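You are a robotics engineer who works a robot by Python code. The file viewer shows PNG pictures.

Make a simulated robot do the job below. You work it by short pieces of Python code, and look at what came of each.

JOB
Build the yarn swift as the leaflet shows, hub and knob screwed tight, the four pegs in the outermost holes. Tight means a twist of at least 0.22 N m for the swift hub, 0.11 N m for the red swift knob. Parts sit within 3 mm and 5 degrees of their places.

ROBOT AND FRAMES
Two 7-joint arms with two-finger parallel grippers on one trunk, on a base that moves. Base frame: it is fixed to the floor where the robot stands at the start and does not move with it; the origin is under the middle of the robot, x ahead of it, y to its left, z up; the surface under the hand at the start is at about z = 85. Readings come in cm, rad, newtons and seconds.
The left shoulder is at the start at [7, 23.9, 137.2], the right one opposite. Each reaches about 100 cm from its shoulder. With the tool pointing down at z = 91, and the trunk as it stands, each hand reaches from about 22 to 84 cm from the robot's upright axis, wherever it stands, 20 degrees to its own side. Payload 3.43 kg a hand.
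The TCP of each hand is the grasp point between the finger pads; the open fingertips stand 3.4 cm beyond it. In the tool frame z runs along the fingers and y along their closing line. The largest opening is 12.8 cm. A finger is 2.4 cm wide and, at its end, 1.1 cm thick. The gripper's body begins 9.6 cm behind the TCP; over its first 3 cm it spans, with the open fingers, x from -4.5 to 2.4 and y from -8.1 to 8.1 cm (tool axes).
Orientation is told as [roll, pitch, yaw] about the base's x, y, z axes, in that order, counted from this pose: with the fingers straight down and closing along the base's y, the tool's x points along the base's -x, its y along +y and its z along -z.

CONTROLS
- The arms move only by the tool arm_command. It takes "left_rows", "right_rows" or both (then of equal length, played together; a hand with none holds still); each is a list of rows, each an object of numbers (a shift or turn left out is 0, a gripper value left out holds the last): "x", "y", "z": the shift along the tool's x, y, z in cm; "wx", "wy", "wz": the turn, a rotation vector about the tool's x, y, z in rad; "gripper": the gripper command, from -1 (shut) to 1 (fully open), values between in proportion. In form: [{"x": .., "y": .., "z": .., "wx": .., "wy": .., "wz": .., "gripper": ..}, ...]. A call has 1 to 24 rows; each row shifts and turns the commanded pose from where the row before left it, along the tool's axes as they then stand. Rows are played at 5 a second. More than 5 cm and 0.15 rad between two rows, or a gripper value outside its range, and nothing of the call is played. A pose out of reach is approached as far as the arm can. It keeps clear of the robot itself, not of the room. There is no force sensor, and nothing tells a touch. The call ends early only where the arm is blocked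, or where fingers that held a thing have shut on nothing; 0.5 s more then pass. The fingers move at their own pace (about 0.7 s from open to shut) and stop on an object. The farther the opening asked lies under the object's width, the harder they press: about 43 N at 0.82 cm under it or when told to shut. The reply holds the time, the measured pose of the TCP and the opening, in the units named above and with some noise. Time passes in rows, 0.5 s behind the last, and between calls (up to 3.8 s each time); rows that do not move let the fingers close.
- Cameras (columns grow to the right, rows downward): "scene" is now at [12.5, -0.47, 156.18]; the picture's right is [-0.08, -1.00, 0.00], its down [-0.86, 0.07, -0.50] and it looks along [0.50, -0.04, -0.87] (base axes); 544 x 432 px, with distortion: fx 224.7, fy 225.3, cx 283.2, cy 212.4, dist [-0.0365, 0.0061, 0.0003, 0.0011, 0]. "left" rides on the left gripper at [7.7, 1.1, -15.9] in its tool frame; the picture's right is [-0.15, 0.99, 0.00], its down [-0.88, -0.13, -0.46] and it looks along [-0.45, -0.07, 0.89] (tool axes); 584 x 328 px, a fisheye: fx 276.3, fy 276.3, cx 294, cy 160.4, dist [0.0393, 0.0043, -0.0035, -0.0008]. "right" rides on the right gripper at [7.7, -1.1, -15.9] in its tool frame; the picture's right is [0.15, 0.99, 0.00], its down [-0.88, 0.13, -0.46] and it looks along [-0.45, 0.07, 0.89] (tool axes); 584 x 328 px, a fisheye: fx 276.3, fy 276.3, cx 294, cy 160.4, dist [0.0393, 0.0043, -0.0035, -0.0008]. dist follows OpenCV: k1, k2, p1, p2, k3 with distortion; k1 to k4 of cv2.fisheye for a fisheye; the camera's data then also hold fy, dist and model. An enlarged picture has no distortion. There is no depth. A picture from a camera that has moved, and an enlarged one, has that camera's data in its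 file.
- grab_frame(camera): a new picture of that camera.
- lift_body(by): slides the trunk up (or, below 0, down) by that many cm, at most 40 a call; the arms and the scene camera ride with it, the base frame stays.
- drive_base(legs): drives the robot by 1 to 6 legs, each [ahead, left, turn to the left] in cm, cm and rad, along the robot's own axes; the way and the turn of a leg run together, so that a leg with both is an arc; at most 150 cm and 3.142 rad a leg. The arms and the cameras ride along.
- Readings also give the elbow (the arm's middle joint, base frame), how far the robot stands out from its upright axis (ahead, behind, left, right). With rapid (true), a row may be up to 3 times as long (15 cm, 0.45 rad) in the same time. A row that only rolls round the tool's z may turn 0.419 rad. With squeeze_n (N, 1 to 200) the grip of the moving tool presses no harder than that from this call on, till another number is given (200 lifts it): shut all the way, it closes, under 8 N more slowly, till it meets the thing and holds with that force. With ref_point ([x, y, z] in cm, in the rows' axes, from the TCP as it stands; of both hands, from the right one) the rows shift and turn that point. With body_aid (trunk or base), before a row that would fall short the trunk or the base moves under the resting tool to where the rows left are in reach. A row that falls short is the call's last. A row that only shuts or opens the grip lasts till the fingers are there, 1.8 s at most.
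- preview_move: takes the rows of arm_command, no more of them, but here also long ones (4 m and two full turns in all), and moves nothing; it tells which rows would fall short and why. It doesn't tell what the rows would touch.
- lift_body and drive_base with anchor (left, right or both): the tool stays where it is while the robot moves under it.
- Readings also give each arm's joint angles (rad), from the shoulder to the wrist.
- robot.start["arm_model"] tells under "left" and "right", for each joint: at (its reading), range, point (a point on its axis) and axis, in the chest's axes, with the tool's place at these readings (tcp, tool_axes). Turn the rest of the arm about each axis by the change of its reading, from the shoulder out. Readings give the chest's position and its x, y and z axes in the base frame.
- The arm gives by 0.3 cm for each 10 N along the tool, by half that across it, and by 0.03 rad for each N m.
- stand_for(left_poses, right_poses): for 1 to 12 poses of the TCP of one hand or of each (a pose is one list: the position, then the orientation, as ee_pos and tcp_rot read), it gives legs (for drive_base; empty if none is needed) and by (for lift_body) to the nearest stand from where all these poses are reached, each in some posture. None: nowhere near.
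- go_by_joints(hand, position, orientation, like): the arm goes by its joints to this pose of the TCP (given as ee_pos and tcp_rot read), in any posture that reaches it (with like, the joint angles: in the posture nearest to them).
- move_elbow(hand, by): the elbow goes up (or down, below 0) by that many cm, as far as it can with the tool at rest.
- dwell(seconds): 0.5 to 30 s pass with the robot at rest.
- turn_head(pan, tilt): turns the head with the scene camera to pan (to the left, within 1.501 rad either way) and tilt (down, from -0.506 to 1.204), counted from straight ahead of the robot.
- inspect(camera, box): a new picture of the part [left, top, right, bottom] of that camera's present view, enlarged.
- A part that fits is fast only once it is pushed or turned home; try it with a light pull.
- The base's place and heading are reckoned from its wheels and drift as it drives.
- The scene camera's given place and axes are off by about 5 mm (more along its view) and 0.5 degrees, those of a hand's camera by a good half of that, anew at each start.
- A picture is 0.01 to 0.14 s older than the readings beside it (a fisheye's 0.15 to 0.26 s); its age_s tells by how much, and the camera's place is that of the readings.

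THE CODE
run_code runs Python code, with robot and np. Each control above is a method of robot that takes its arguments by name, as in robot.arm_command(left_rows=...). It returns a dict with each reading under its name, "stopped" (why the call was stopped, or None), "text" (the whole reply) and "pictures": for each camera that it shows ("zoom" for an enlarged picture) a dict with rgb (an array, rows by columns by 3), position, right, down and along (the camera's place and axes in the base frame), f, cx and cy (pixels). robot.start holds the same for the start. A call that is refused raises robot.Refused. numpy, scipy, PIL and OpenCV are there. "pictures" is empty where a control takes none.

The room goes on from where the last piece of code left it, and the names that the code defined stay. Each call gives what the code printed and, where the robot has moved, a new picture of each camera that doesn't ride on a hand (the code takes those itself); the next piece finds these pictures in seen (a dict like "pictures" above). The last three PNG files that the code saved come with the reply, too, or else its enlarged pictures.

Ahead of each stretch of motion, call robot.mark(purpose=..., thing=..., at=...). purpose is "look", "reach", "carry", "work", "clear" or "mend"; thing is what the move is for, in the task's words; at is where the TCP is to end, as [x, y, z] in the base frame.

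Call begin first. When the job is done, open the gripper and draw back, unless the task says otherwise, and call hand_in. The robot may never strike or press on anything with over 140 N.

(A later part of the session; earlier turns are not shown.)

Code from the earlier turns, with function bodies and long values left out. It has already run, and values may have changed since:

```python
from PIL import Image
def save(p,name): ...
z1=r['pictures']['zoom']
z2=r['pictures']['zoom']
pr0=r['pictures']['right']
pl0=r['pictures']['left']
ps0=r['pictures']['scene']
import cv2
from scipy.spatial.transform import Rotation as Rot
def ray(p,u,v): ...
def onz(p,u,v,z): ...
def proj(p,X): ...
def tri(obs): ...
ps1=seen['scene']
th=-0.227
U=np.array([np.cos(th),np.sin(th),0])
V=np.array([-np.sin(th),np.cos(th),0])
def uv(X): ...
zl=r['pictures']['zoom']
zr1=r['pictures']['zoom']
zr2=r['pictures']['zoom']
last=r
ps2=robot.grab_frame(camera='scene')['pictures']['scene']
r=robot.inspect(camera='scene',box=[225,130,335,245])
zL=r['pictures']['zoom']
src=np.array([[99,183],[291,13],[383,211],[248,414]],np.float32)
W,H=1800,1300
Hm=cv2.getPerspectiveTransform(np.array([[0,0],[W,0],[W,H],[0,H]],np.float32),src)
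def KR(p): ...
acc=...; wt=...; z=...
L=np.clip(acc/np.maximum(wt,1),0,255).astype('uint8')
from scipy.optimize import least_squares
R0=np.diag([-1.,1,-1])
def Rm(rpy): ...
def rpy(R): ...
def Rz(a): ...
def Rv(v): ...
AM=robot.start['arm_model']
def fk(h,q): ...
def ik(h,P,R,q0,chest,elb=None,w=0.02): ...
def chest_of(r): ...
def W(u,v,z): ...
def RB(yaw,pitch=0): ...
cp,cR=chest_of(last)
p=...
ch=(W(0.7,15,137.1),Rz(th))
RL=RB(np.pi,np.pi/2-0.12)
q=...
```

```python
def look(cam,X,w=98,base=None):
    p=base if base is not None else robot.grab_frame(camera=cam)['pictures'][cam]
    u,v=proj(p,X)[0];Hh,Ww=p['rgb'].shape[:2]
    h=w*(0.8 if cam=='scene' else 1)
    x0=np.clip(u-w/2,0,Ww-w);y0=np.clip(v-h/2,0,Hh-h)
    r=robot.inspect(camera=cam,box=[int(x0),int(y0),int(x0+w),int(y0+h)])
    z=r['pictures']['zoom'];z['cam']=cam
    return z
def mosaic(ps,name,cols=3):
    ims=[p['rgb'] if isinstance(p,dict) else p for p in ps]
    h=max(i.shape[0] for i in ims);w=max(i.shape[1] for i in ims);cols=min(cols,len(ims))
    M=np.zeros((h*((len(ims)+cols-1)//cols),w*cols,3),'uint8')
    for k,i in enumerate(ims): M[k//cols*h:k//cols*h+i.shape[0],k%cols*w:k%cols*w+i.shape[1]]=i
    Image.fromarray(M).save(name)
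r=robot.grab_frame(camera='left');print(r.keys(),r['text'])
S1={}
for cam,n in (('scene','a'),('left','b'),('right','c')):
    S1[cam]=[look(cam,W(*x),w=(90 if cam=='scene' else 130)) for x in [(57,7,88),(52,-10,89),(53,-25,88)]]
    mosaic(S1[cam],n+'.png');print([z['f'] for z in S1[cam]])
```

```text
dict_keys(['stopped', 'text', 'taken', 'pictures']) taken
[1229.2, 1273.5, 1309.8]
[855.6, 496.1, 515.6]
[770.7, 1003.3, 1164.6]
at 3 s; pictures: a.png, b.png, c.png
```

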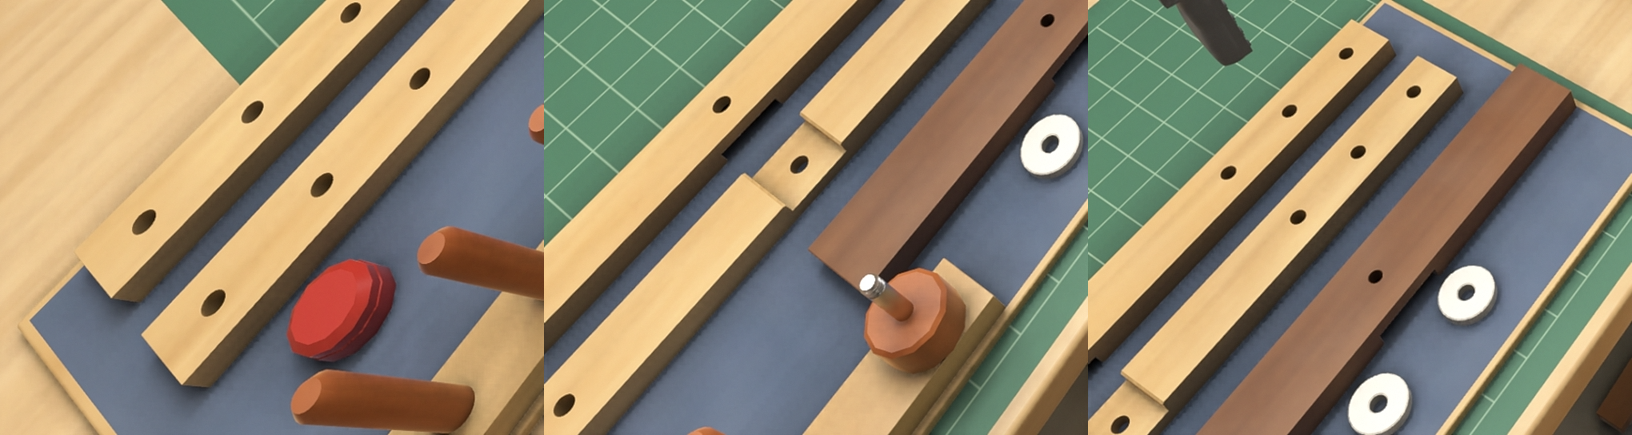

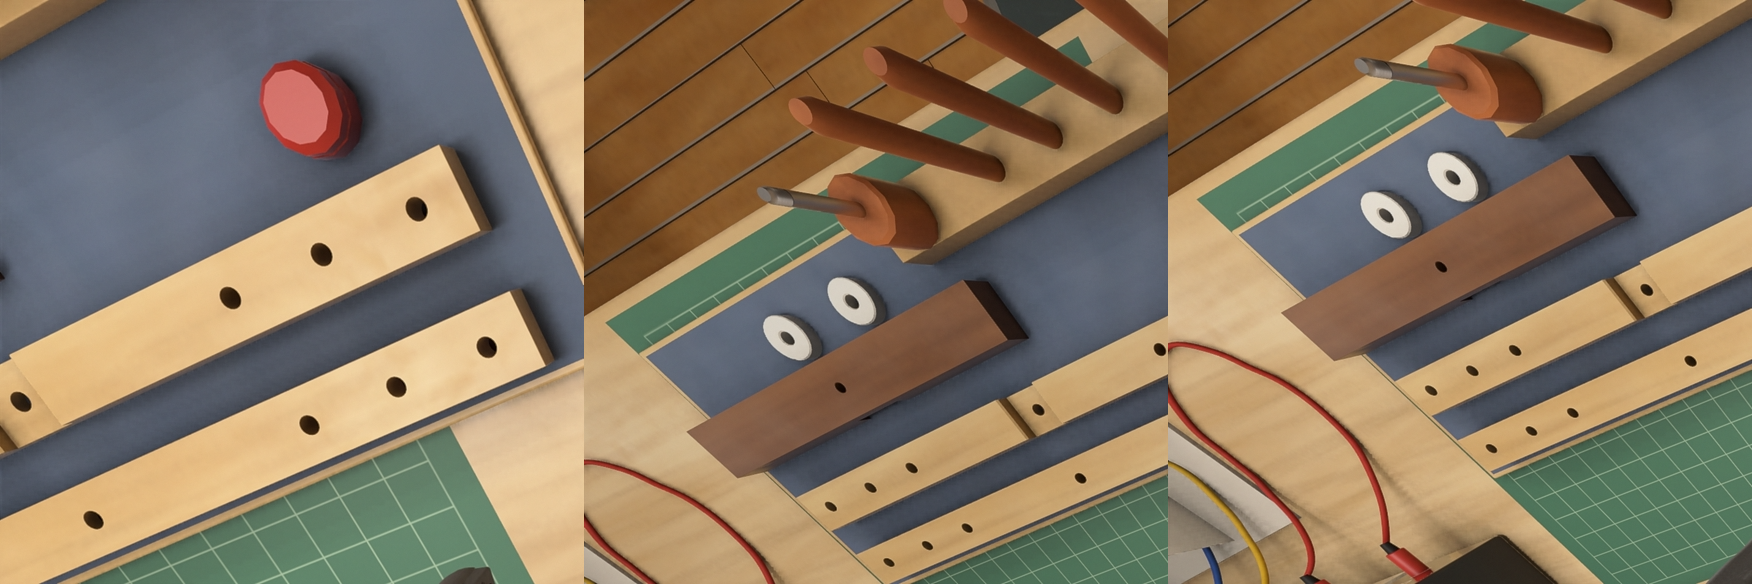

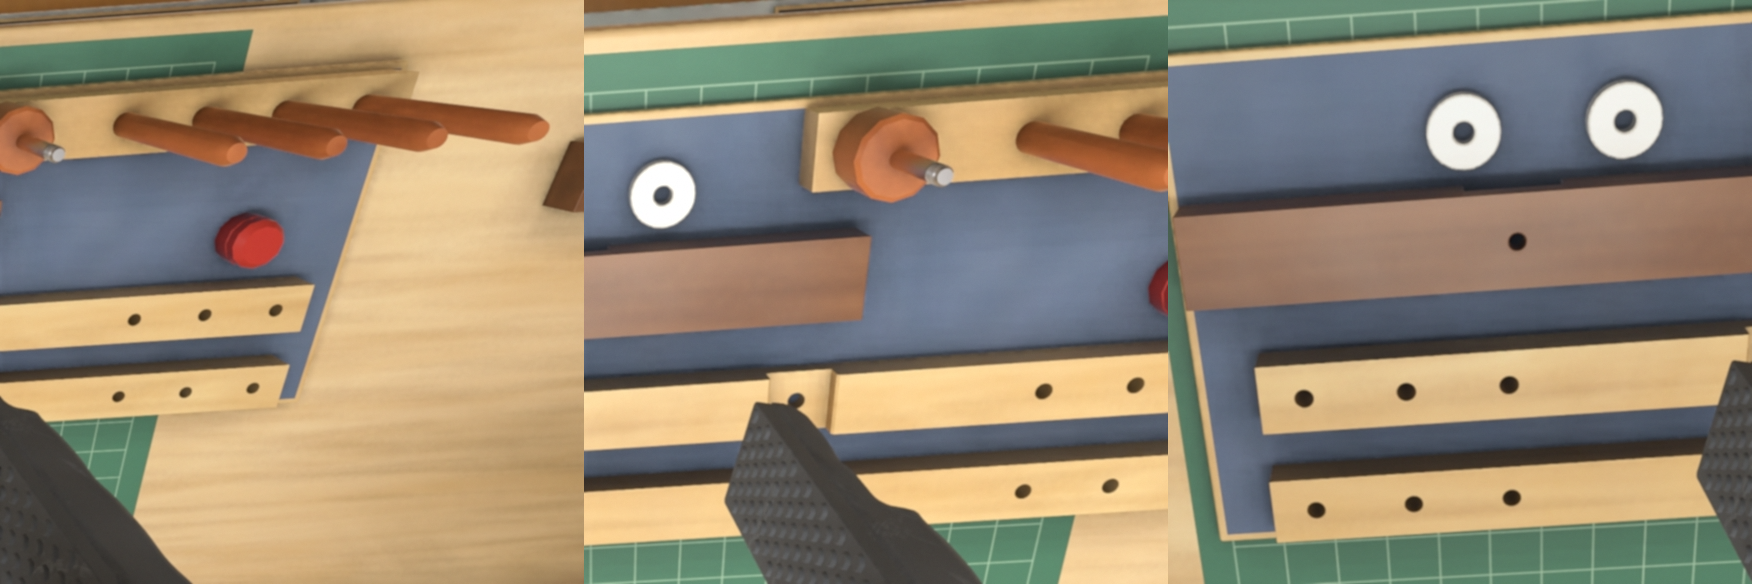

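```python
def Bof(p): return np.array([p['right'],p['down'],p['along']]).T
def tag(z,cam,base,stand,pid): z.update(cam=cam,B=Bof(base),stand=stand,pid=(cam,pid)); return z
for z in (z1,z2,ps0): tag(z,'scene',ps0,0,0)
for z in (zl,pl0): tag(z,'left',pl0,0,0)
for z in (zr1,zr2,pr0): tag(z,'right',pr0,0,0)
for cam in S1:
    b=robot.grab_frame(camera=cam)['pictures'][cam]
    for z in S1[cam]: tag(z,cam,b,1,1); print(z['position'],end='')
    print()
from scipy.ndimage import map_coordinates,gaussian_filter,gaussian_filter1d
def edgefit(p,u,v,rmax=22,rmin=2,sign=1,chan=None,it=2,n=72):
    g=p['rgb'].astype(float); g=g.mean(2) if chan is None else g@np.array(chan,float)
    for _ in range(it):
        a=np.linspace(0,2*np.pi,n,endpoint=False);rr=np.arange(rmin,rmax,0.25)
        pr=map_coordinates(g,[v+np.outer(np.sin(a),rr),u+np.outer(np.cos(a),rr)],order=1,mode='nearest')
        d=sign*gaussian_filter1d(pr,3,axis=1,order=1,mode='nearest')
        k=d.argmax(1);pts=np.stack([u+np.cos(a)*rr[k],v+np.sin(a)*rr[k]],1).astype('float32')
        keep=np.ones(n,bool)
        for j in range(4):
            (cu,cv_),(A,B_),ang=cv2.fitEllipse(pts[keep]);t=np.radians(ang)
            q=(pts-[cu,cv_])@np.array([[np.cos(t),-np.sin(t)],[np.sin(t),np.cos(t)]])
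            e=(np.hypot(q[:,0]/(A/2),q[:,1]/(B_/2))-1)*(A+B_)/4
            keep=np.abs(e)<max(0.4,2.5*np.median(np.abs(e)))
        u,v=cu,cv_
    return u,v,A,B_,float(np.std(e[keep])),int(keep.sum())
OBS=[]
def add(p,name,u,v,ref=True,rmax=None,s=0.5,**k):
    if ref:
        rm=rmax or 16
        f=edgefit(p,u,v,rmax=rm,**k)
        if np.hypot(f[0]-u,f[1]-v)>max(2.5,rm/4) or f[4]>0.6: print('bad',name,p['cam'],u,v,f); s=1.5
        else: u,v=f[:2]
    OBS.append((p,name,u,v,s))
a,b,c=S1['scene']
for n,u,v in [('A+3',144,222),('A+2',252,112),('B+3',213,302),('B+2',322,184),('B+1',420,78)]: add(a,n,u,v,rmax=20)
for n,u,v in [('A0',722,104),('B0',799,164),('B+1',564,405),('C0',1047,20),('w1',1050,144)]: add(b,n,u-544,v)
for n,u,v in [('A-3',1346,53),('A-2',1289,111),('A-1',1228,173),('B-3',1413,92),('B-2',1358,152),('B-1',1298,217),('C0',1375,276),('w2',1466,292),('w1',1379,403),('B0',1120,424)]: add(c,n,u-1088,v,rmax=13)
a,b,c=S1['left']
for n,u,v in [('B0',21,401),('B+1',230,298),('B+2',321,254),('B+3',416,209),('A0',93,520),('A+1',309,425),('A+2',396,386),('A+3',487,347)]: add(a,n,u,v,rmax=17)
for n,u,v in [('w1',1453,177),('w2',1386,215),('C0',1441,267),('B-3',1431,390),('B-2',1472,371),('B-1',1515,350),('A-3',1491,448),('A-2',1531,431),('A-1',1573,413)]: add(c,n,u-1168,v,rmax=12)
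a,b,c=S1['right']
for n,u,v in [('B+1',134,320),('B+2',205,315),('B+3',276,310),('A+1',118,397),('A+2',185,392),('A+3',252,388)]: add(a,n,u,v,rmax=12)
for n,u,v in [('w2',1463,132),('w1',1625,121),('C0',1517,241),('B-3',1304,398),('B-2',1406,392),('B-1',1509,385),('A-3',1316,510),('A-2',1414,504),('A-1',1511,498)]: add(c,n,u-1168,v,rmax=17)
for n,u,v in [('A+3',96,142),('A+2',131,146),('A+1',167,150),('A0',264,161),('A-1',362,173),('A-2',400,178),('A-3',438,182),('B+3',89,179),('B+2',126,183),('B+1',163,187),('B0',261,203),('B-1',364,212),('B-2',403,217),('B-3',443,222),('C0',364,259),('w1',321,292),('w2',380,300)]: add(z1,n,u,v,rmax=7,rmin=1)
for n,u,v in [('w2',338,143),('w1',442,189),('C0',348,231),('B-3',179,274),('B-2',251,302),('B-1',321,330),('B0',497,396),('A-3',169,359),('A-2',238,385),('A-1',304,409),('A0',471,471)]: add(zr1,n,u,v,rmax=12)
for n,u,v in [('B+1',169,403),('B+2',231,427),('B+3',290,451),('A+1',136,476),('A+2',195,498),('A+3',252,519)]: add(zr2,n,u,v,rmax=12)
add(zl,'ins',290,297,rmax=15,rmin=6,sign=-1);add(z2,'ins',269,212,rmax=13,rmin=5,sign=-1)
add(zr2,'hubtop',96,142,False,s=1);add(S1['scene'][1],'hubtop',870-544,285,False,s=1);add(S1['left'][1],'hubtop',763-584,194,False,s=1);add(S1['right'][1],'hubtop',945-584,176,False,s=1)
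add(zr2,'knob',292,377,False,s=1.5);add(S1['scene'][0],'knob',328,308,False,s=1.5);add(S1['left'][0],'knob',296,106,False,s=1.5);add(S1['right'][0],'knob',258,243,False,s=1.5)
add(S1['left'][1],'p1',801-584,111,False,s=1);add(S1['right'][0],'p1',235,153,False,s=1);add(zr2,'p1',237,205,False,s=1)
add(S1['left'][1],'p2',876-584,61,False,s=1);add(S1['right'][0],'p2',336,145,False,s=1);add(zr2,'p2',322,244,False,s=1)
add(S1['scene'][0],'p3',432,250,False,s=1);add(S1['right'][0],'p3',437,137,False,s=1);add(zr2,'p3',404,281,False,s=1)
add(S1['scene'][0],'p4',307,398,False,s=1);add(S1['right'][0],'p4',538,129,False,s=1);add(zr2,'p4',483,316,False,s=1)
CAMS=['scene','left','right'];CAL={c:np.zeros(6) for c in CAMS};ST={};PN={};PTS={}
def corr(p,cal=None,st=None,pn=None):
    cal=CAL if cal is None else cal; st=ST if st is None else st; pn=PN if pn is None else pn
    c=cal[p['cam']];B=p['B'];e=pn.get(p['pid'],np.zeros(6));s=st.get(p['stand'],np.zeros(3))
    R=Rz(s[2])@Rv(B@c[3:]+e[3:]);q=dict(p)
    q['position']=Rz(s[2])@(p['position']+B@c[:3]+e[:3])+[s[0],s[1],0]
    for k in('right','down','along'): q[k]=R@p[k]
    return q
def BA(ref,verbose=True):
    global CAL,ST,PN,PTS
    cnt={}
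    for o in OBS: cnt.setdefault(o[1],set()).add(o[0]['pid'])
    names=sorted(n for n in cnt if len(cnt[n])>1);obs=[o for o in OBS if o[1] in names]
    sts=sorted({o[0]['stand'] for o in obs}-{ref});pids=sorted({o[0]['pid'] for o in obs})
    X0=np.array([tri([(o[0],o[2],o[3]) for o in obs if o[1]==n])[0] for n in names])
    G={}
    for o in obs: G.setdefault(id(o[0]),[]).append(o)
    G=[(g[0][0],[names.index(o[1]) for o in g],np.array([o[2:4] for o in g]),np.array([o[4] for o in g])) for g in G.values()]
    n1=18+3*len(sts);n2=n1+6*len(pids)
    def un(x): return {c:x[6*i:6*i+6] for i,c in enumerate(CAMS)},{s:x[18+3*i:21+3*i] for i,s in enumerate(sts)},{s:x[n1+6*i:n1+6*i+6] for i,s in enumerate(pids)},x[n2:].reshape(-1,3)
    sig=np.concatenate([[.4,.4,.7,.007,.007,.007],[.25,.25,.4,.004,.004,.004]*2,[1,1,.02]*len(sts),[.03,.03,.03,.001,.001,.001]*len(pids)])
    def f(x):
        cal,st,pn,X=un(x);e=[]
        for p,ix,px,s in G:
            q=corr(p,cal,st,pn);c=(X[ix]-q['position'])@Bof(q)
            e.append(((c[:,:2]/c[:,2:]*q['f']+[q['cx'],q['cy']]-px)/s[:,None]).ravel())
        return np.concatenate(e+[x[:n2]/sig])
    s=least_squares(f,np.concatenate([np.zeros(n2),X0.ravel()]),x_scale=np.concatenate([sig,np.full(X0.size,.1)]),loss='soft_l1',f_scale=2)
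    CAL,ST,PN,X=un(s.x);PTS=dict(zip(names,X))
    sd=np.sqrt(np.diag(np.linalg.inv(s.jac.T@s.jac)))
    print('rms',np.sqrt(np.mean(s.fun[:-n2]**2)),'max',np.abs(s.fun[:-n2]).max(),'pose rms',np.sqrt(np.mean((s.x[n1:n2]/sig[n1:])**2)))
    for i,c in enumerate(CAMS): print(c,CAL[c][:3],CAL[c][3:]*1e3,'sd',sd[6*i:6*i+3],sd[6*i+3:6*i+6]*1e3)
    print(ST)
    if verbose:
        for i,n in enumerate(names):
            if verbose is True or n in verbose: print(n,uv(X[i]),sd[n2+3*i:n2+3*i+3])
BA(1)
```

```text
[  7.42 -10.56 158.46][  7.42 -10.56 158.46][  7.42 -10.56 158.46]
[ 65.9    9.03 126.65][ 65.9    9.03 126.65][ 65.9    9.03 126.65]
[ 29.8  -34.4  134.58][ 29.8  -34.4  134.58][ 29.8  -34.4  134.58]
rms 7.026220596175625 max 48.89291086658727 pose rms 0.5295325609845204
scene [-0.487  0.113 -0.007] [-4.699 -0.747  0.894] sd [0.157 0.204 0.225] [2.161 1.953 2.234]
left [-0.054  0.399  0.282] [-6.207  2.143  0.734] sd [0.224 0.24  0.276] [3.028 2.699 2.4  ]
right [ 0.092 -0.369 -0.221] [-10.745   3.673  -6.643] sd [0.185 0.207 0.243] [3.    2.185 2.292]
{0: array([-0.145, -0.108, -0.002])}
A+1 [62.673  1.529 87.419] [0.26  0.196 0.369]
A+2 [62.68   6.059 87.4  ] [0.265 0.193 0.37 ]
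A+3 [62.689 10.589 87.381] [0.27  0.194 0.371]
A-1 [ 62.626 -22.62   87.48 ] [0.244 0.235 0.375]
A-2 [ 62.621 -27.145  87.484] [0.243 0.248 0.378]
A-3 [ 62.62  -31.672  87.485] [0.243 0.262 0.381]
A0 [ 62.65  -10.555  87.436] [0.249 0.21  0.371]
B+1 [57.03   1.541 87.403] [0.24  0.186 0.368]
B+2 [57.039  6.066 87.385] [0.245 0.185 0.369]
B+3 [57.045 10.596 87.368] [0.251 0.185 0.37 ]
B-1 [ 56.989 -22.612  87.459] [0.225 0.226 0.375]
B-2 [ 56.982 -27.134  87.466] [0.224 0.238 0.378]
B-3 [ 56.981 -31.659  87.464] [0.223 0.253 0.381]
B0 [ 57.015 -10.539  86.511] [0.231 0.2   0.374]
C0 [ 50.531 -22.146  87.637] [0.205 0.214 0.375]
hubtop [44.527 -8.511 95.02 ] [0.19  0.175 0.344]
ins [50.008 43.771 85.995] [0.306 0.26  0.409]
knob [52.403  8.263 87.538] [0.235 0.181 0.375]
p1 [44.508 -1.544 97.514] [0.196 0.17  0.335]
p2 [44.506  3.004 97.489] [0.2   0.168 0.335]
p3 [ 43.409   3.069 102.361] [0.2   0.162 0.326]
p4 [ 43.426   7.222 102.099] [0.205 0.163 0.326]
w1 [ 46.243 -17.574  86.351] [0.195 0.197 0.379]
w2 [ 46.233 -24.105  86.362] [0.193 0.214 0.383]
at 3 s; pictures: none, as the robot has not moved
```

```python
OBS=[(o[0],{'p3':'p2','p4':'p3'}[o[1]],*o[2:]) if (o[0] is S1['scene'][0] and o[1] in('p3','p4')) else o for o in OBS]
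BA(1)
def circ(p,X,r0,r1,sign=1,chan=None,arc=(0,360),n=90,draw=None,fixr=None):
    # fit a horizontal circle at height X[2]
    q=corr(p);g=p['rgb'].astype(float); g=g.mean(2) if chan is None else g@np.array(chan,float);X=np.array(X,float)
    for it in range(3):
        a=np.radians(np.linspace(*arc,n,endpoint=False));rr=np.linspace(r0,r1,120)
        P=X+np.stack([np.outer(np.cos(a),rr),np.outer(np.sin(a),rr),np.zeros((n,120))],2)
        px=proj(q,P.reshape(-1,3)).reshape(n,120,2)
        st=np.linalg.norm(px[:,1]-px[:,0],axis=1).mean()
        d=gaussian_filter1d(map_coordinates(g,[px[...,1],px[...,0]],order=1,mode='nearest'),max(1,0.8/st),axis=1,order=1,mode='nearest')
        d=np.abs(d) if sign==0 else sign*d
        k=d.argmax(1);pts=P[np.arange(n),k,:2]
        s=least_squares(lambda x:np.linalg.norm(pts-x[:2],axis=1)-(fixr or x[2]),[X[0],X[1],np.median(rr[k])],loss='cauchy',f_scale=0.015)
        X[:2]=s.x[:2]
    if draw is not None:
        for u,v in px[np.arange(n),k]: cv2.circle(draw,(int(round(u)),int(round(v))),0,(0,255,0),-1)
    return X,round(2*s.x[2],3),round(float(np.median(np.abs(s.fun))),4)
for n in ('B0','B+3','A0','A+3'): print(n,circ(S1['left'][0],PTS[n],.2,.7)[1:])
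for n in ('C0','w1','w2'): print(n,circ(S1['right'][2],PTS[n],.2,.7)[1:])
print('washer',circ(S1['right'][2],PTS['w1'],1.2,2,sign=-1)[1:])
c=corr(zl);print('base0',[uv(onz(c,*p,87.0)) for p in [(57,247),(66,307),(514,290),(503,347),(258,264),(259,324),(318,270),(315,329)]])
print('wall',uv(onz(c,466,10,0)),uv(onz(c,452,140,0)),'edge',uv(onz(c,583,222,85)),uv(onz(c,497,583,85)),uv(onz(c,0,97,85)),uv(onz(c,583,157,85)))
c=corr(zr1);print('base1',[uv(onz(c,*p,PTS['C0'][2])) for p in [(113,93),(108,170),(572,289),(553,350)]])
c=corr(S1['left'][0]);print('armB',[uv(onz(c,*p,PTS['B+3'][2])) for p in [(440,145),(479,231),(10,354),(54,429),(513,290),(549,365)]])
print('hub shoulder',uv(tri([(corr(S1['left'][1]),861-584,211),(corr(S1['scene'][1]),906-544,314),(corr(S1['right'][1]),898-584,159)])[0]))
print('rack corner',uv(tri([(corr(S1['left'][1]),901-584,263),(corr(S1['right'][1]),813-584,191),(corr(zr2),47,156)])[0]))
```

```text
rms 0.31269015332350314 max 2.0937264673495974 pose rms 0.24759718879244313
scene [-0.402  0.344  0.188] [-6.434 -1.502  2.639] sd [0.147 0.186 0.22 ] [1.896 1.87  2.084]
left [-0.072  0.219  0.466] [-3.302 -1.278  1.779] sd [0.221 0.203 0.296] [2.656 2.474 2.282]
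right [ 0.328 -0.069 -0.155] [ 1.438  2.864 -4.061] sd [0.2   0.17  0.252] [2.129 1.992 2.138]
{0: array([ 0.092,  0.077, -0.003])}
A+1 [62.393  1.634 87.48 ] [0.242 0.197 0.391]
A+2 [62.413  6.141 87.478] [0.246 0.194 0.391]
A+3 [62.432 10.647 87.469] [0.252 0.193 0.391]
A-1 [ 62.285 -22.403  87.524] [0.226 0.24  0.396]
A-2 [ 62.264 -26.906  87.531] [0.225 0.253 0.398]
A-3 [ 62.246 -31.411  87.538] [0.224 0.267 0.4  ]
A0 [ 62.341 -10.386  87.497] [0.231 0.213 0.392]
B+1 [56.787  1.655 87.482] [0.222 0.187 0.39 ]
B+2 [56.808  6.162 87.477] [0.226 0.185 0.39 ]
B+3 [56.825 10.667 87.47 ] [0.232 0.185 0.39 ]
B-1 [ 56.68  -22.382  87.524] [0.206 0.231 0.396]
B-2 [ 56.659 -26.885  87.533] [0.205 0.244 0.398]
B-3 [ 56.64  -31.389  87.538] [0.205 0.258 0.401]
B0 [ 56.735 -10.366  86.585] [0.212 0.204 0.396]
C0 [ 50.256 -21.905  87.719] [0.185 0.219 0.396]
hubtop [44.38  -8.299 95.093] [0.172 0.179 0.365]
ins [50.057 43.794 85.872] [0.285 0.257 0.426]
knob [52.21   8.358 87.643] [0.216 0.181 0.395]
p1 [44.435 -1.3   97.639] [0.177 0.171 0.354]
p2 [44.452  3.23  97.629] [0.18  0.166 0.353]
p3 [44.45   7.727 97.655] [0.187 0.166 0.359]
p4 [44.437 12.108 97.76 ] [0.197 0.21  0.386]
w1 [ 45.991 -17.339  86.458] [0.175 0.201 0.4  ]
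w2 [ 45.962 -23.843  86.471] [0.173 0.219 0.404]
B0 (np.float64(0.874), 0.0026)
B+3 (np.float64(0.858), 0.0021)
A0 (np.float64(0.871), 0.0004)
A+3 (np.float64(0.854), 0.0003)
C0 (np.float64(0.731), 0.0027)
w1 (np.float64(0.871), 0.0038)
w2 (np.float64(0.869), 0.0032)
washer (np.float64(2.993), 0.006)
base0 [array([47.98 , 28.001, 87.   ]), array([51.853, 27.916, 87.   ]), array([48.316, 59.805, 87.   ]), array([52.247, 59.842, 87.   ]), array([48.004, 41.721, 87.   ]), array([51.977, 41.751, 87.   ]), array([48.07 , 45.891, 87.   ]), array([52.019, 45.84 , 87.   ])]
wall [ 6.481 66.021  0.   ] [26.314 66.65   0.   ] edge [43.684 64.281 85.   ] [74.833 64.516 85.   ] [39.587 24.944 85.   ] [39.931 63.215 85.   ]
base1 [array([ 48.245, -35.829,  87.719]), array([ 52.304, -35.837,  87.719]), array([48.257, -7.899, 87.719]), array([52.209, -7.744, 87.719])]
armB [array([55.287, 12.715, 87.47 ]), array([58.45, 12.61, 87.47]), array([55.152, -8.573, 87.47 ]), array([58.359, -9.099, 87.47 ]), array([60.885, 12.813, 87.47 ]), array([64.076, 12.798, 87.47 ])]
hub shoulder [44.429 -8.296 90.544]
rack corner [ 46.078 -10.772  87.819]
at 3 s; pictures: none, as the robot has not moved
```

```python
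HD=th+0.15; SP=W(1,20,0)
ch=(SP+Rz(HD)@[0.8,0,137.1],Rz(HD))
RL=RB(np.pi,np.pi/2-0.05)
qL=np.array(last['left_joint angles'])
for q0 in ([-0.7,0.3,-0.3,2.0,-1.8,-.5,-1.1],[-0.7,0.3,-0.3,2.0,1.1,.5,2.1]):
    q=np.array(q0);print()
    for P,E in [((36.5,39.3,86.7),(-16,52,103)),((30,39.3,87),(-20,52,105)),((33,41,97),(-20,53,105)),((41,43,106),(-12,54,100)),((52,45,114),(3,55,96))]:
        q,e,pts=ik('left',W(*P),RL,q,ch,W(*E));print(q,round(e,3),uv(pts[3]))
    for s in np.linspace(0,1,7):
        p,R,pts=fk('left',qL+s*(q-qL));print('   ',uv(cR@p+cp),uv(cR@pts[3]+cp),uv(cR@pts[5]+cp),round(min((cR@(p+R@np.array(c))+cp)[2] for c in [(0,8,3.4),(0,-8,3.4),(10,0,-16),(-4.5,8,-10),(-4.5,-8,-10)]),1))
q=np.array(last['right_joint angles'])
for P,R in [(W(50,-21.6,92),RB(-np.pi/2)),(W(50,43.7,89),RB(0)),(W(50,39.2,89),RB(0)),(W(50,39.2,102),RB(0)),(W(44.6,-8.5,93),RB(1.0)),(W(50,39.2,92),RB(1.0))]:
    q,e,pts=ik('right',P,R,q,ch);print(q,round(e,3),uv(pts[3]))
print(robot.stand_for(right_poses=[list(W(50,-21.6,89))+list(rpy(RB(-np.pi/2))),list(W(50,43.7,89))+list(rpy(RB(0)))],left_poses=[list(W(36.5,39.3,86.7))+list(rpy(RL))]))
```

```text
[-0.552  0.275 -0.481  1.903 -2.074 -0.459 -1.037] 0.0 [-15.958  51.915 100.141]
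[-0.692  0.301 -0.475  1.937 -2.253 -0.529 -0.888] 0.0 [-20.853  52.271 103.393]
[-0.713  0.329 -0.421  2.259 -1.678 -0.38  -1.481] 0.0 [-21.431  53.49  104.136]
[-0.482  0.329 -0.387  2.467 -0.718 -0.529 -2.38 ] 0.0 [-13.295  54.822  99.446]
[-0.082  0.276 -0.328  2.473 -0.255 -0.851 -2.723] 0.0 [ 2.857 55.224 95.561]
    [ 68.928  20.843 111.075] [ 46.581  42.667 121.672] [ 68.89   20.836 134.676] 107.7
    [ 69.422  14.337 105.552] [ 44.387  40.513 115.485] [ 64.423  16.589 128.507] 101.5
    [ 68.611   8.3   102.625] [ 40.722  38.554 109.593] [ 58.979  13.711 123.481] 96.6
    [ 66.722   3.653 102.464] [ 35.68   36.784 104.356] [ 52.989  12.114 119.692] 94.6
    [ 64.026   1.297 104.753] [ 29.441  35.182 100.103] [ 46.788  11.656 117.104] 96.8
    [ 60.64    1.714 108.805] [22.256 33.704 97.108] [ 40.599  12.153 115.614] 103.6
    [ 56.44    4.692 113.837] [14.439 32.299 95.577] [ 34.536  13.386 115.118] 109.9

[-0.553  0.274 -0.48   1.903  1.064  0.458  2.108] 0.0 [-15.975  51.866 100.14 ]
[-0.692  0.301 -0.475  1.936  0.887  0.53   2.254] 0.0 [-20.851  52.268 103.39 ]
[-0.713  0.329 -0.422  2.259  1.462  0.381  1.662] 0.0 [-21.429  53.488 104.133]
[-0.482  0.329 -0.388  2.467  2.422  0.529  0.762] 0.0 [-13.293  54.821  99.445]
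[-0.073  0.299 -0.349  2.474  2.862  0.86   0.458] 0.0 [ 3.073 56.179 95.806]
    [ 68.928  20.843 111.075] [ 46.581  42.667 121.672] [ 68.89   20.836 134.676] 107.7
    [ 62.845   3.136 109.247] [ 44.374  40.648 115.583] [ 64.433  16.687 128.504] 102.1
    [ 55.254  -8.278 116.182] [ 40.752  38.823 109.789] [ 59.001  13.856 123.465] 107.8
    [ 52.366 -10.493 125.896] [ 35.803  37.188 104.63 ] [ 53.012  12.261 119.662] 115.6
    [ 55.088  -5.903 130.335] [ 29.693  35.718 100.417] [ 46.801  11.77  117.068] 117.1
    [ 58.539   0.461 125.444] [22.659 34.376 97.414] [ 40.599  12.21  115.589] 114.8
    [ 56.44    4.691 113.837] [14.993 33.107 95.819] [ 34.533  13.38  115.119] 109.9
[ 1.124  1.368 -1.698  1.987 -1.906  1.104 -0.715] 0.0 [ 28.292 -41.917 131.697]
[ 1.211 -0.114 -1.786  1.308 -1.877  1.323 -1.493] 0.0 [ 49.407  11.166 121.8  ]
[ 1.221 -0.005 -1.798  1.454 -1.899  1.321 -1.451] 0.0 [ 50.81    6.713 121.945]
[ 1.398  0.026 -1.679  1.619 -1.746  1.469 -1.38 ] 0.0 [ 53.179   5.772 129.583]
[ 1.399  1.156 -2.072  2.267 -2.08   1.134 -2.747] 0.0 [ 36.562 -37.372 132.267]
[ 1.298 -0.003 -1.821  1.503 -1.831  1.313 -2.417] 0.0 [ 51.848   6.762 124.982]
{'stopped': None, 'text': 'legs: [[0.0, 30.0, 0.0]]\nby: -10.0', 'legs': [[0.0, 30.0, 0.0]], 'by': -10.0, 'pictures': {}}
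at 3 s; pictures: scene
```

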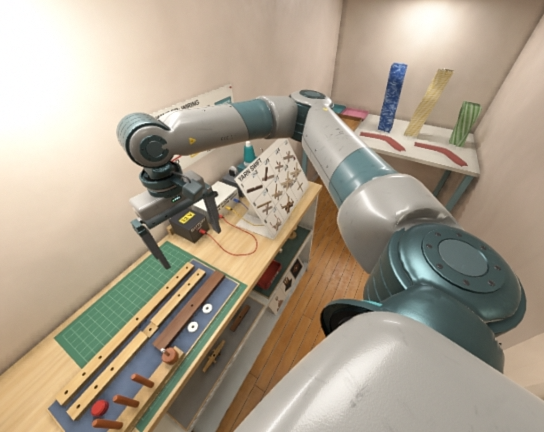

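```python
from scipy.interpolate import CubicSpline,PchipInterpolator
from scipy.spatial.transform import Slerp
def pose(r,h): return np.array(r[h+'_ee_pos'],float),Rm(r[h+'_tcp_rot'])
def gv(o): return float(np.clip(o/12.8*2-1,-1,1))
def rows_of(start,poses,grips=None):
    P,R=start;rows=[]
    for i,(p,Q) in enumerate(poses):
        d=R.T@(p-P);w=Rot.from_matrix(R.T@Q).as_rotvec()
        row=dict(zip(('x','y','z','wx','wy','wz'),[round(float(x),5) for x in (*d,*w)]))
        if grips is not None and grips[i] is not None: row['gripper']=gv(grips[i])
        rows.append(row);P,R=p,Q
    return rows
P0,RL0=pose(last,'left')
ts=[0,.3,.58,.82,1];wp=np.array([P0,W(58,26,105),W(44,27,98),W(33,20,93),W(29.5,11,90)])
cs=CubicSpline(ts,wp,bc_type='natural')
def lpath(sg,N=26):
    out=[]
    for s in np.linspace(0,1,N+1)[1:]:
        R=Rz(-0.454-0.15*s)@Rv([0,-(np.pi/2-0.05)*s,0])@R0@Rv([0,0,sg*np.pi*s])
        out.append((cs(s),R))
    return out
for sg in(1,-1):
    q=qL.copy();print(sg)
    for i,(p,R) in enumerate(lpath(sg)):
        q,e,pts=ik('left',p,R,q,(cp,cR),w=0.1)
        if i%3==1: print(q,round(e,2),uv(pts[3]),uv(p))
    rows=rows_of((P0,RL0),lpath(sg,13));print(robot.preview_move(left_rows=rows)['text'])
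```

```text
1
[ 0.905  0.87  -0.718  1.849  1.153 -1.872  0.45 ] 0.0 [ 43.293  46.908 121.037] [ 66.638  22.235 109.409]
[ 0.74   1.054 -0.713  2.105  1.077 -1.633  0.175] 0.0 [ 37.388  53.231 121.856] [ 62.418  24.317 107.275]
[ 0.542  1.255 -0.751  2.319  0.88  -1.329 -0.044] 0.0 [ 31.112  58.609 125.187] [ 57.66   26.107 104.823]
[ 0.31   1.422 -0.861  2.475  0.432 -1.057 -0.121] 0.0 [ 26.389  61.732 129.447] [ 52.175  27.332 101.975]
[-0.146  1.445 -0.791  2.513 -0.227 -0.956 -0.147] 0.91 [ 22.971  62.734 129.224] [46.204 27.392 99.02 ]
[-0.539  1.267 -0.681  2.512 -0.752 -1.01  -0.426] 0.0 [ 16.154  62.316 123.197] [40.119 25.664 96.303]
[-0.6    1.07  -0.819  2.399 -1.209 -1.014 -0.692] 0.0 [  9.869  59.823 117.203] [34.79  22.081 93.94 ]
[-0.576  0.872 -0.923  2.235 -1.559 -1.016 -0.95 ] 0.0 [  5.273  55.45  111.34 ] [31.358 16.982 91.879]
[-0.515  0.685 -0.991  2.039 -1.845 -1.039 -1.188] 0.0 [  2.744  49.732 105.932] [29.5 11.  90. ]
left hand would fall short: row 7, 8, 9, 10, 11, 12, 13 (row 7: joint 4 at its end (1 is at the shoulder); short by 4.3 cm and 0.262 rad; another posture of the arm reaches the last pose; with body_aid the robot looks for a place from which the rows are in reach)
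-1
[ 0.866  0.839 -0.648  1.849  1.118 -1.918  0.911] 0.0 [ 43.196  46.086 119.658] [ 66.638  22.235 109.409]
[ 0.612  0.954 -0.502  2.105  1.015 -1.763  1.308] 0.0 [ 36.863  51.137 117.493] [ 62.418  24.317 107.275]
[ 0.247  1.043 -0.299  2.319  0.849 -1.556  1.696] 0.0 [ 28.856  55.533 116.213] [ 57.66   26.107 104.823]
[-0.237  0.965  0.004  2.475  0.596 -1.356  1.989] 0.0 [ 17.801  56.753 112.71 ] [ 52.175  27.332 101.975]
[-0.597  0.668  0.211  2.513  0.414 -1.061  2.076] 0.91 [  2.831  51.859 107.936] [46.204 27.392 99.02 ]
[-0.808  0.305  0.274  2.512  0.418 -0.734  2.046] 0.0 [-11.038  41.331 106.861] [40.119 25.664 96.303]
[-0.963  0.166  0.158  2.399  0.544 -0.293  2.073] 0.0 [-17.872  36.654 110.475] [34.79  22.081 93.94 ]
[-0.987  0.216 -0.087  2.234  0.657  0.136  2.191] 0.0 [-17.985  38.003 111.399] [31.358 16.982 91.879]
[-0.87   0.289 -0.365  2.038  0.665  0.507  2.45 ] 0.0 [-14.062  39.343 108.16 ] [29.5 11.  90. ]
left hand would fall short: row 7, 8, 9, 10, 11 (row 7: joint 4 at its end (1 is at the shoulder); short by 4.3 cm and 0.244 rad; another posture of the arm reaches the last pose; with body_aid the robot looks for a place from which the rows are in reach)
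at 3 s; pictures: scene
```

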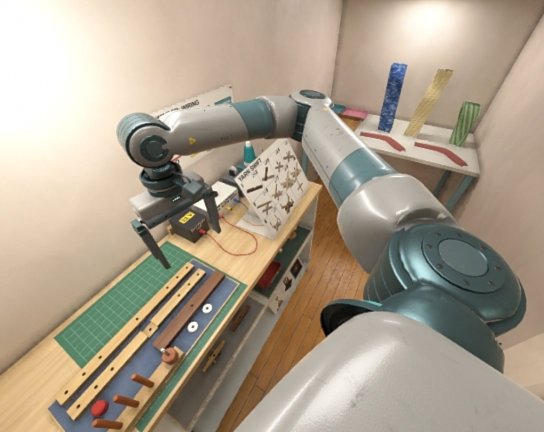

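```python
ts=[0,.3,.6,.82,1];wp=np.array([P0,W(65,25,104),W(52,26,98),W(36,20,94),W(29.5,11,90)])
cs=CubicSpline(ts,wp,bc_type='natural')
fp=PchipInterpolator([0,.3,.6,1],[0,.6,.95,1]);fr=PchipInterpolator([0,.3,.6,1],[0,.23,.58,1])
def lpath(sg,N=28):
    out=[]
    for s in np.linspace(0,1,N+1)[1:]:
        R=Rz(-0.454-0.15*s)@Rv([0,-(np.pi/2-0.05)*fp(s),0])@R0@Rv([0,0,sg*np.pi*fr(s)])
        out.append((cs(s),R))
    return out
for sg in(1,-1):
    q=qL.copy();print(sg)
    for i,(p,R) in enumerate(lpath(sg)):
        q,e,pts=ik('left',p,R,q,(cp,cR),w=0.1)
        if i%3==0: print(q,round(e,2),uv(pts[3]),uv(p),round(min((p+R@np.array(c))[2] for c in [(0,8,3.4),(0,-8,3.4),(11,0,-16),(-4.5,8,-10),(-4.5,-8,-10)]),1))
    rows=rows_of((P0,RL0),lpath(sg,24));print(robot.preview_move(left_rows=rows)['text'])
    rows=rows_of((P0,RL0),lpath(sg));print(max(np.linalg.norm([r['wx'],r['wy'],r['wz']]) for r in rows))
```

```text
1
[ 0.934  0.82  -0.71   1.776  1.115 -1.884  0.59 ] 0.0 [ 44.62   45.048 120.861] [ 68.961  21.307 109.931] 106.5
[ 0.701  1.005 -0.677  2.058  0.897 -1.498  0.445] 0.0 [ 37.647  52.015 119.961] [ 67.764  22.884 107.488] 103.4
[ 0.444  1.159 -0.69   2.205  0.535 -1.104  0.363] 0.0 [ 31.184  56.956 121.067] [ 66.068  24.364 105.092] 99.6
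[ 0.171  1.232 -0.691  2.245 -0.011 -0.845  0.386] 0.0 [ 26.393  59.385 121.656] [ 63.495  25.661 102.779] 95.6
[-0.094  1.215 -0.672  2.214 -0.686 -0.778  0.427] 0.0 [ 22.173  60.086 120.19 ] [ 59.603  26.471 100.58 ] 92.2
[-0.243  1.174 -0.736  2.182 -1.166 -0.881  0.301] 0.0 [ 18.987  60.012 118.56 ] [53.894 26.284 98.522] 90.2
[-0.359  1.123 -0.833  2.203 -1.405 -1.012 -0.027] 0.0 [ 15.713  59.641 116.991] [46.098 24.624 96.612] 88.5
[-0.454  1.009 -0.926  2.191 -1.61  -1.093 -0.418] 0.0 [ 11.213  57.916 113.838] [38.103 21.368 94.672] 86.9
[-0.492  0.857 -0.989  2.129 -1.748 -1.099 -0.816] 0.0 [  6.918  54.513 109.79 ] [32.677 16.629 92.453] 86.1
[-0.493  0.696 -1.023  2.039 -1.831 -1.064 -1.195] 0.0 [  3.535  49.893 105.842] [29.5 11.  90. ] 86.0
every row is in reach
0.1583197148178331
-1
[ 0.923  0.811 -0.69   1.776  1.104 -1.897  0.717] 0.0 [ 44.594  44.81  120.478] [ 68.961  21.307 109.931] 106.5
[ 0.627  0.947 -0.554  2.058  0.865 -1.567  0.992] 0.0 [ 37.251  50.753 117.413] [ 67.764  22.884 107.488] 103.4
[ 0.242  0.992 -0.359  2.205  0.557 -1.227  1.304] 0.0 [ 28.86   54.203 114.22 ] [ 66.068  24.364 105.092] 99.6
[-0.139  0.842 -0.09   2.245  0.291 -0.92   1.533] 0.0 [ 18.742  52.981 108.261] [ 63.495  25.661 102.779] 95.6
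[-0.381  0.571  0.113  2.214  0.235 -0.546  1.665] 0.0 [  7.572  47.046 102.711] [ 59.603  26.471 100.58 ] 92.2
[-0.547  0.413  0.173  2.182  0.367 -0.221  1.795] 0.0 [ -0.751  43.075 102.202] [53.894 26.284 98.522] 90.2
[-0.727  0.345  0.133  2.203  0.511 -0.011  1.928] 0.0 [ -7.966  41.839 105.033] [46.098 24.624 96.612] 88.5
[-0.878  0.329 -0.009  2.19   0.609  0.224  2.069] 0.0 [-12.9    41.885 108.774] [38.103 21.368 94.672] 86.9
[-0.911  0.329 -0.201  2.128  0.663  0.407  2.232] 0.0 [-14.138  41.575 109.698] [32.677 16.629 92.453] 86.1
[-0.862  0.307 -0.384  2.038  0.708  0.522  2.411] 0.0 [-13.563  39.946 108.08 ] [29.5 11.  90. ] 86.0
every row is in reach
0.15524011530529086
at 3 s; pictures: scene
```

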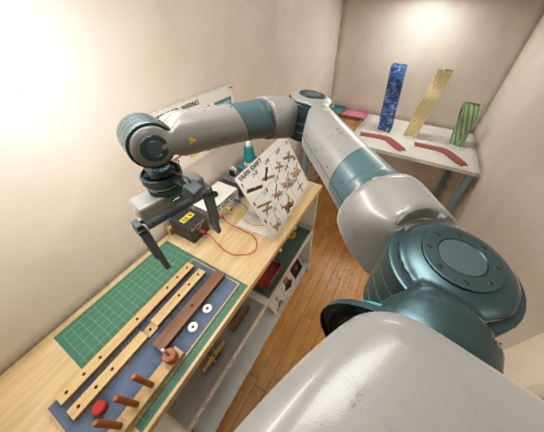

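```python
FT={}
ims=[]
for h in('left','right'):
    P,R=pose(last,h);b=robot.grab_frame(camera=h)['pictures'][h]
    print(h,R.T@(b['position']-P),'\n',R.T@Bof(b))
    FT[h]=[tag(look(h,P+R@np.array([0,s*6.4,3.0])),h,b,1,1) for s in(-1,1)]
    for z,s in zip(FT[h],(-1,1)):
        im=z['rgb'].copy()
        for x in(-1.2,0,1.2):
            for zz_ in(3.4,0):
                u,v=proj(corr(z),P+R@np.array([x,s*6.4,zz_]))[0];cv2.circle(im,(int(u),int(v)),2,(0,255,0),-1)
        ims.append(im)
mosaic(ims,'a.png',2)
P,R=pose(last,'right');b=robot.grab_frame(camera='scene')['pictures']['scene'];ims=[]
FT['scene']=[tag(look('scene',P+R@np.array([0,s*6.4,0.0]),w=90),'scene',b,1,1) for s in(-1,1)]
for z,s in zip(FT['scene'],(-1,1)):
    im=z['rgb'].copy()
    for x in(-1.2,0,1.2):
        for zz_ in(3.4,0):
            u,v=proj(corr(z),P+R@np.array([x,s*6.4,zz_]))[0];cv2.circle(im,(int(u),int(v)),2,(255,0,0),-1)
    ims.append(im)
mosaic(ims,'b.png',2)
```

```text
left [  7.612   1.146 -15.895] 
 [[-0.146 -0.881 -0.451]
 [ 0.989 -0.131 -0.066]
 [-0.001 -0.456  0.89 ]]
right [  7.784  -1.293 -15.838] 
 [[ 0.145 -0.881 -0.451]
 [ 0.989  0.129  0.068]
 [-0.002 -0.456  0.89 ]]
at 3 s; pictures: a.png, b.png
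```

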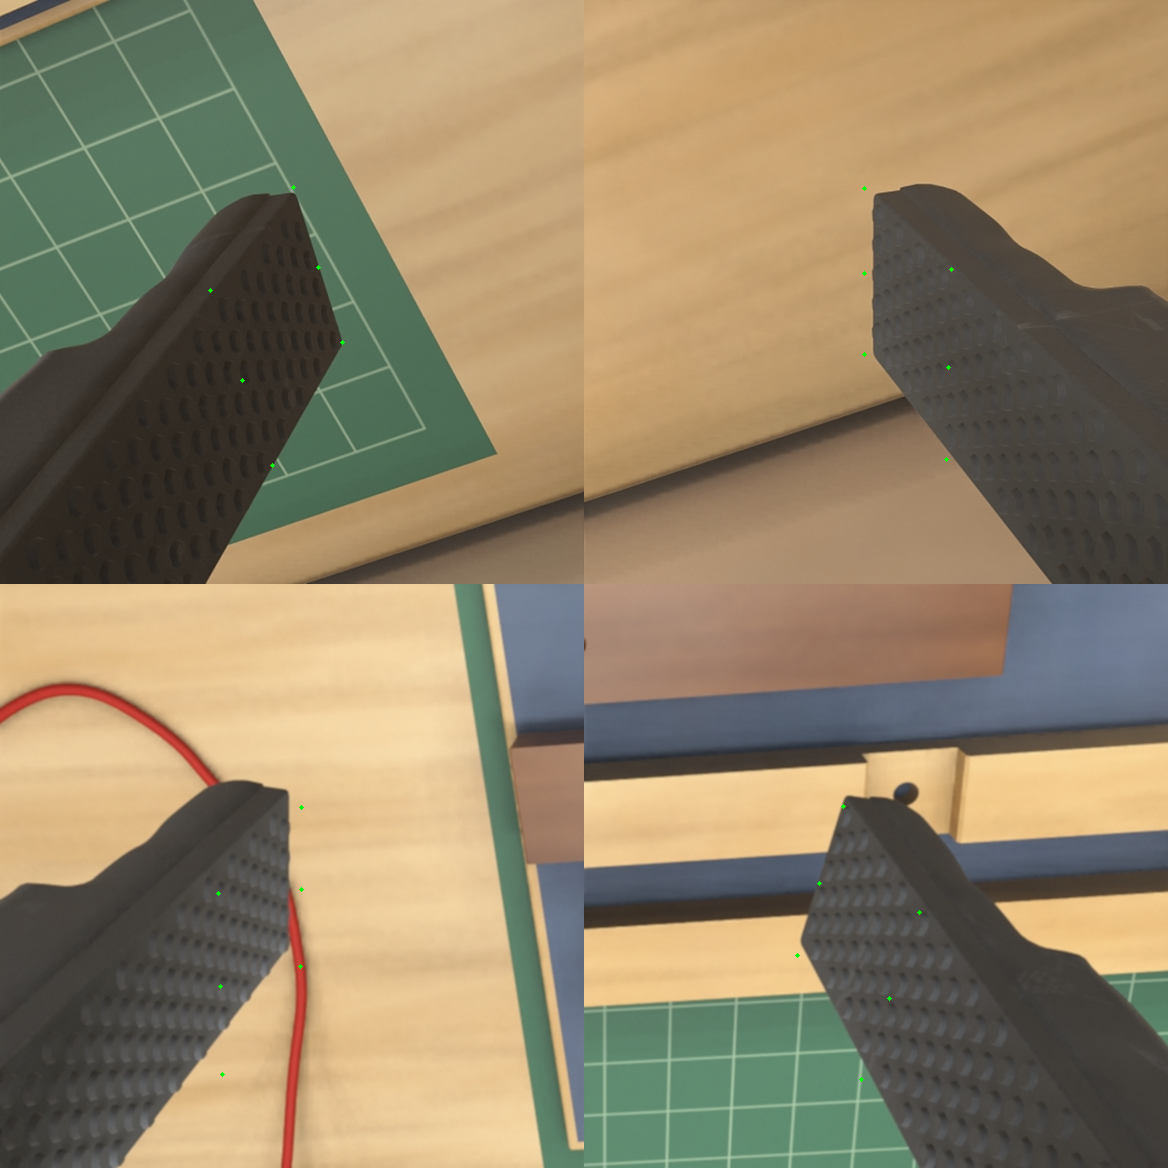

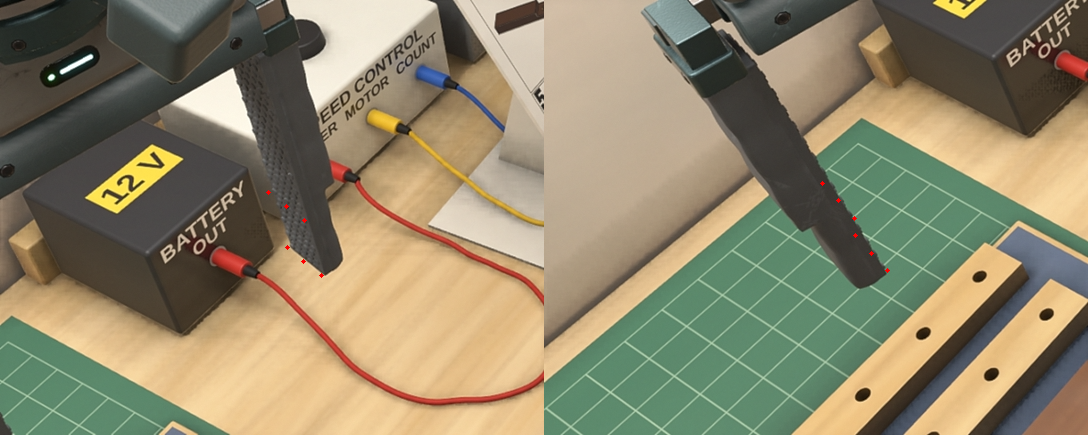

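```python
bl=robot.grab_frame(camera='left')['pictures']['left'];br=robot.grab_frame(camera='right')['pictures']['right']
def rel(a,b): return Bof(a).T@(b['position']-a['position']),Rot.from_matrix(Bof(a).T@Bof(b)).as_rotvec()*1e3
print(rel(pl0,pr0));print(rel(bl,br))
print(rel(ps1,pr0));print(rel(ps2,br))
print(rel(ps1,pl0));print(rel(ps2,bl))
for p in (pl0,bl,pr0,br,ps1,ps2): print(p['position'],Bof(p)[2]*1e3)
for r_ in (robot.start,last):
    print(np.linalg.norm(np.array(r_['left_ee_pos'])-r_['right_ee_pos']))
print(np.linalg.norm(pl0['position']-pr0['position']),np.linalg.norm(bl['position']-br['position']))
for h,p in(('left',pl0),('right',pr0)):
    P,R=pose(robot.start,h);print(R.T@(p['position']-P))
print([repr(x) for x in (last['right_ee_pos'],last['right_tcp_rot'],list(br['position']),list(br['along']))])
```

```text
(array([-56.141,  -1.026,  -9.502]), array([  -0.35 ,  132.986, -262.84 ]))
(array([-56.244,  -1.06 ,  -9.383]), array([   0.485,  133.384, -261.763]))
(array([-15.391,  -2.304,  37.344]), array([-736.267,  381.887, 2207.752]))
(array([-15.392,  -2.388,  37.377]), array([-735.164,  382.787, 2208.603]))
(array([-61.627,  25.5  ,  19.121]), array([-560.531,  432.141, 2487.354]))
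(array([-61.697,  25.408,  19.064]), array([-559.314,  431.322, 2487.525]))
[ 55.18  36.91 126.57] [   0.6  454.6 -890.7]
[ 65.9    9.03 126.65] [  -1.1  455.1 -890.5]
[ 41.82 -17.87 134.53] [  -0.5  455.  -890.5]
[ 29.8  -34.4  134.58] [  -1.3  454.3 -890.8]
[ 11.3   -6.35 158.46] [   3.4 -729.1 -684.4]
[  7.42 -10.56 158.46] [   3.8 -729.5 -684. ]
54.73919436747311
54.65928283466588
56.944706514302105 57.028587567990854
[  7.69   1.2  -15.78]
[  7.537  -1.087 -15.974]
['[37.33, -36.68, 118.73]', '[-0.003, 0.001, -0.453]', '[np.float64(29.8), np.float64(-34.4), np.float64(134.58)]', '[np.float64(0.4327), np.float64(-0.1385), np.float64(-0.8908)]']
at 3 s; pictures: none, as the robot has not moved
```

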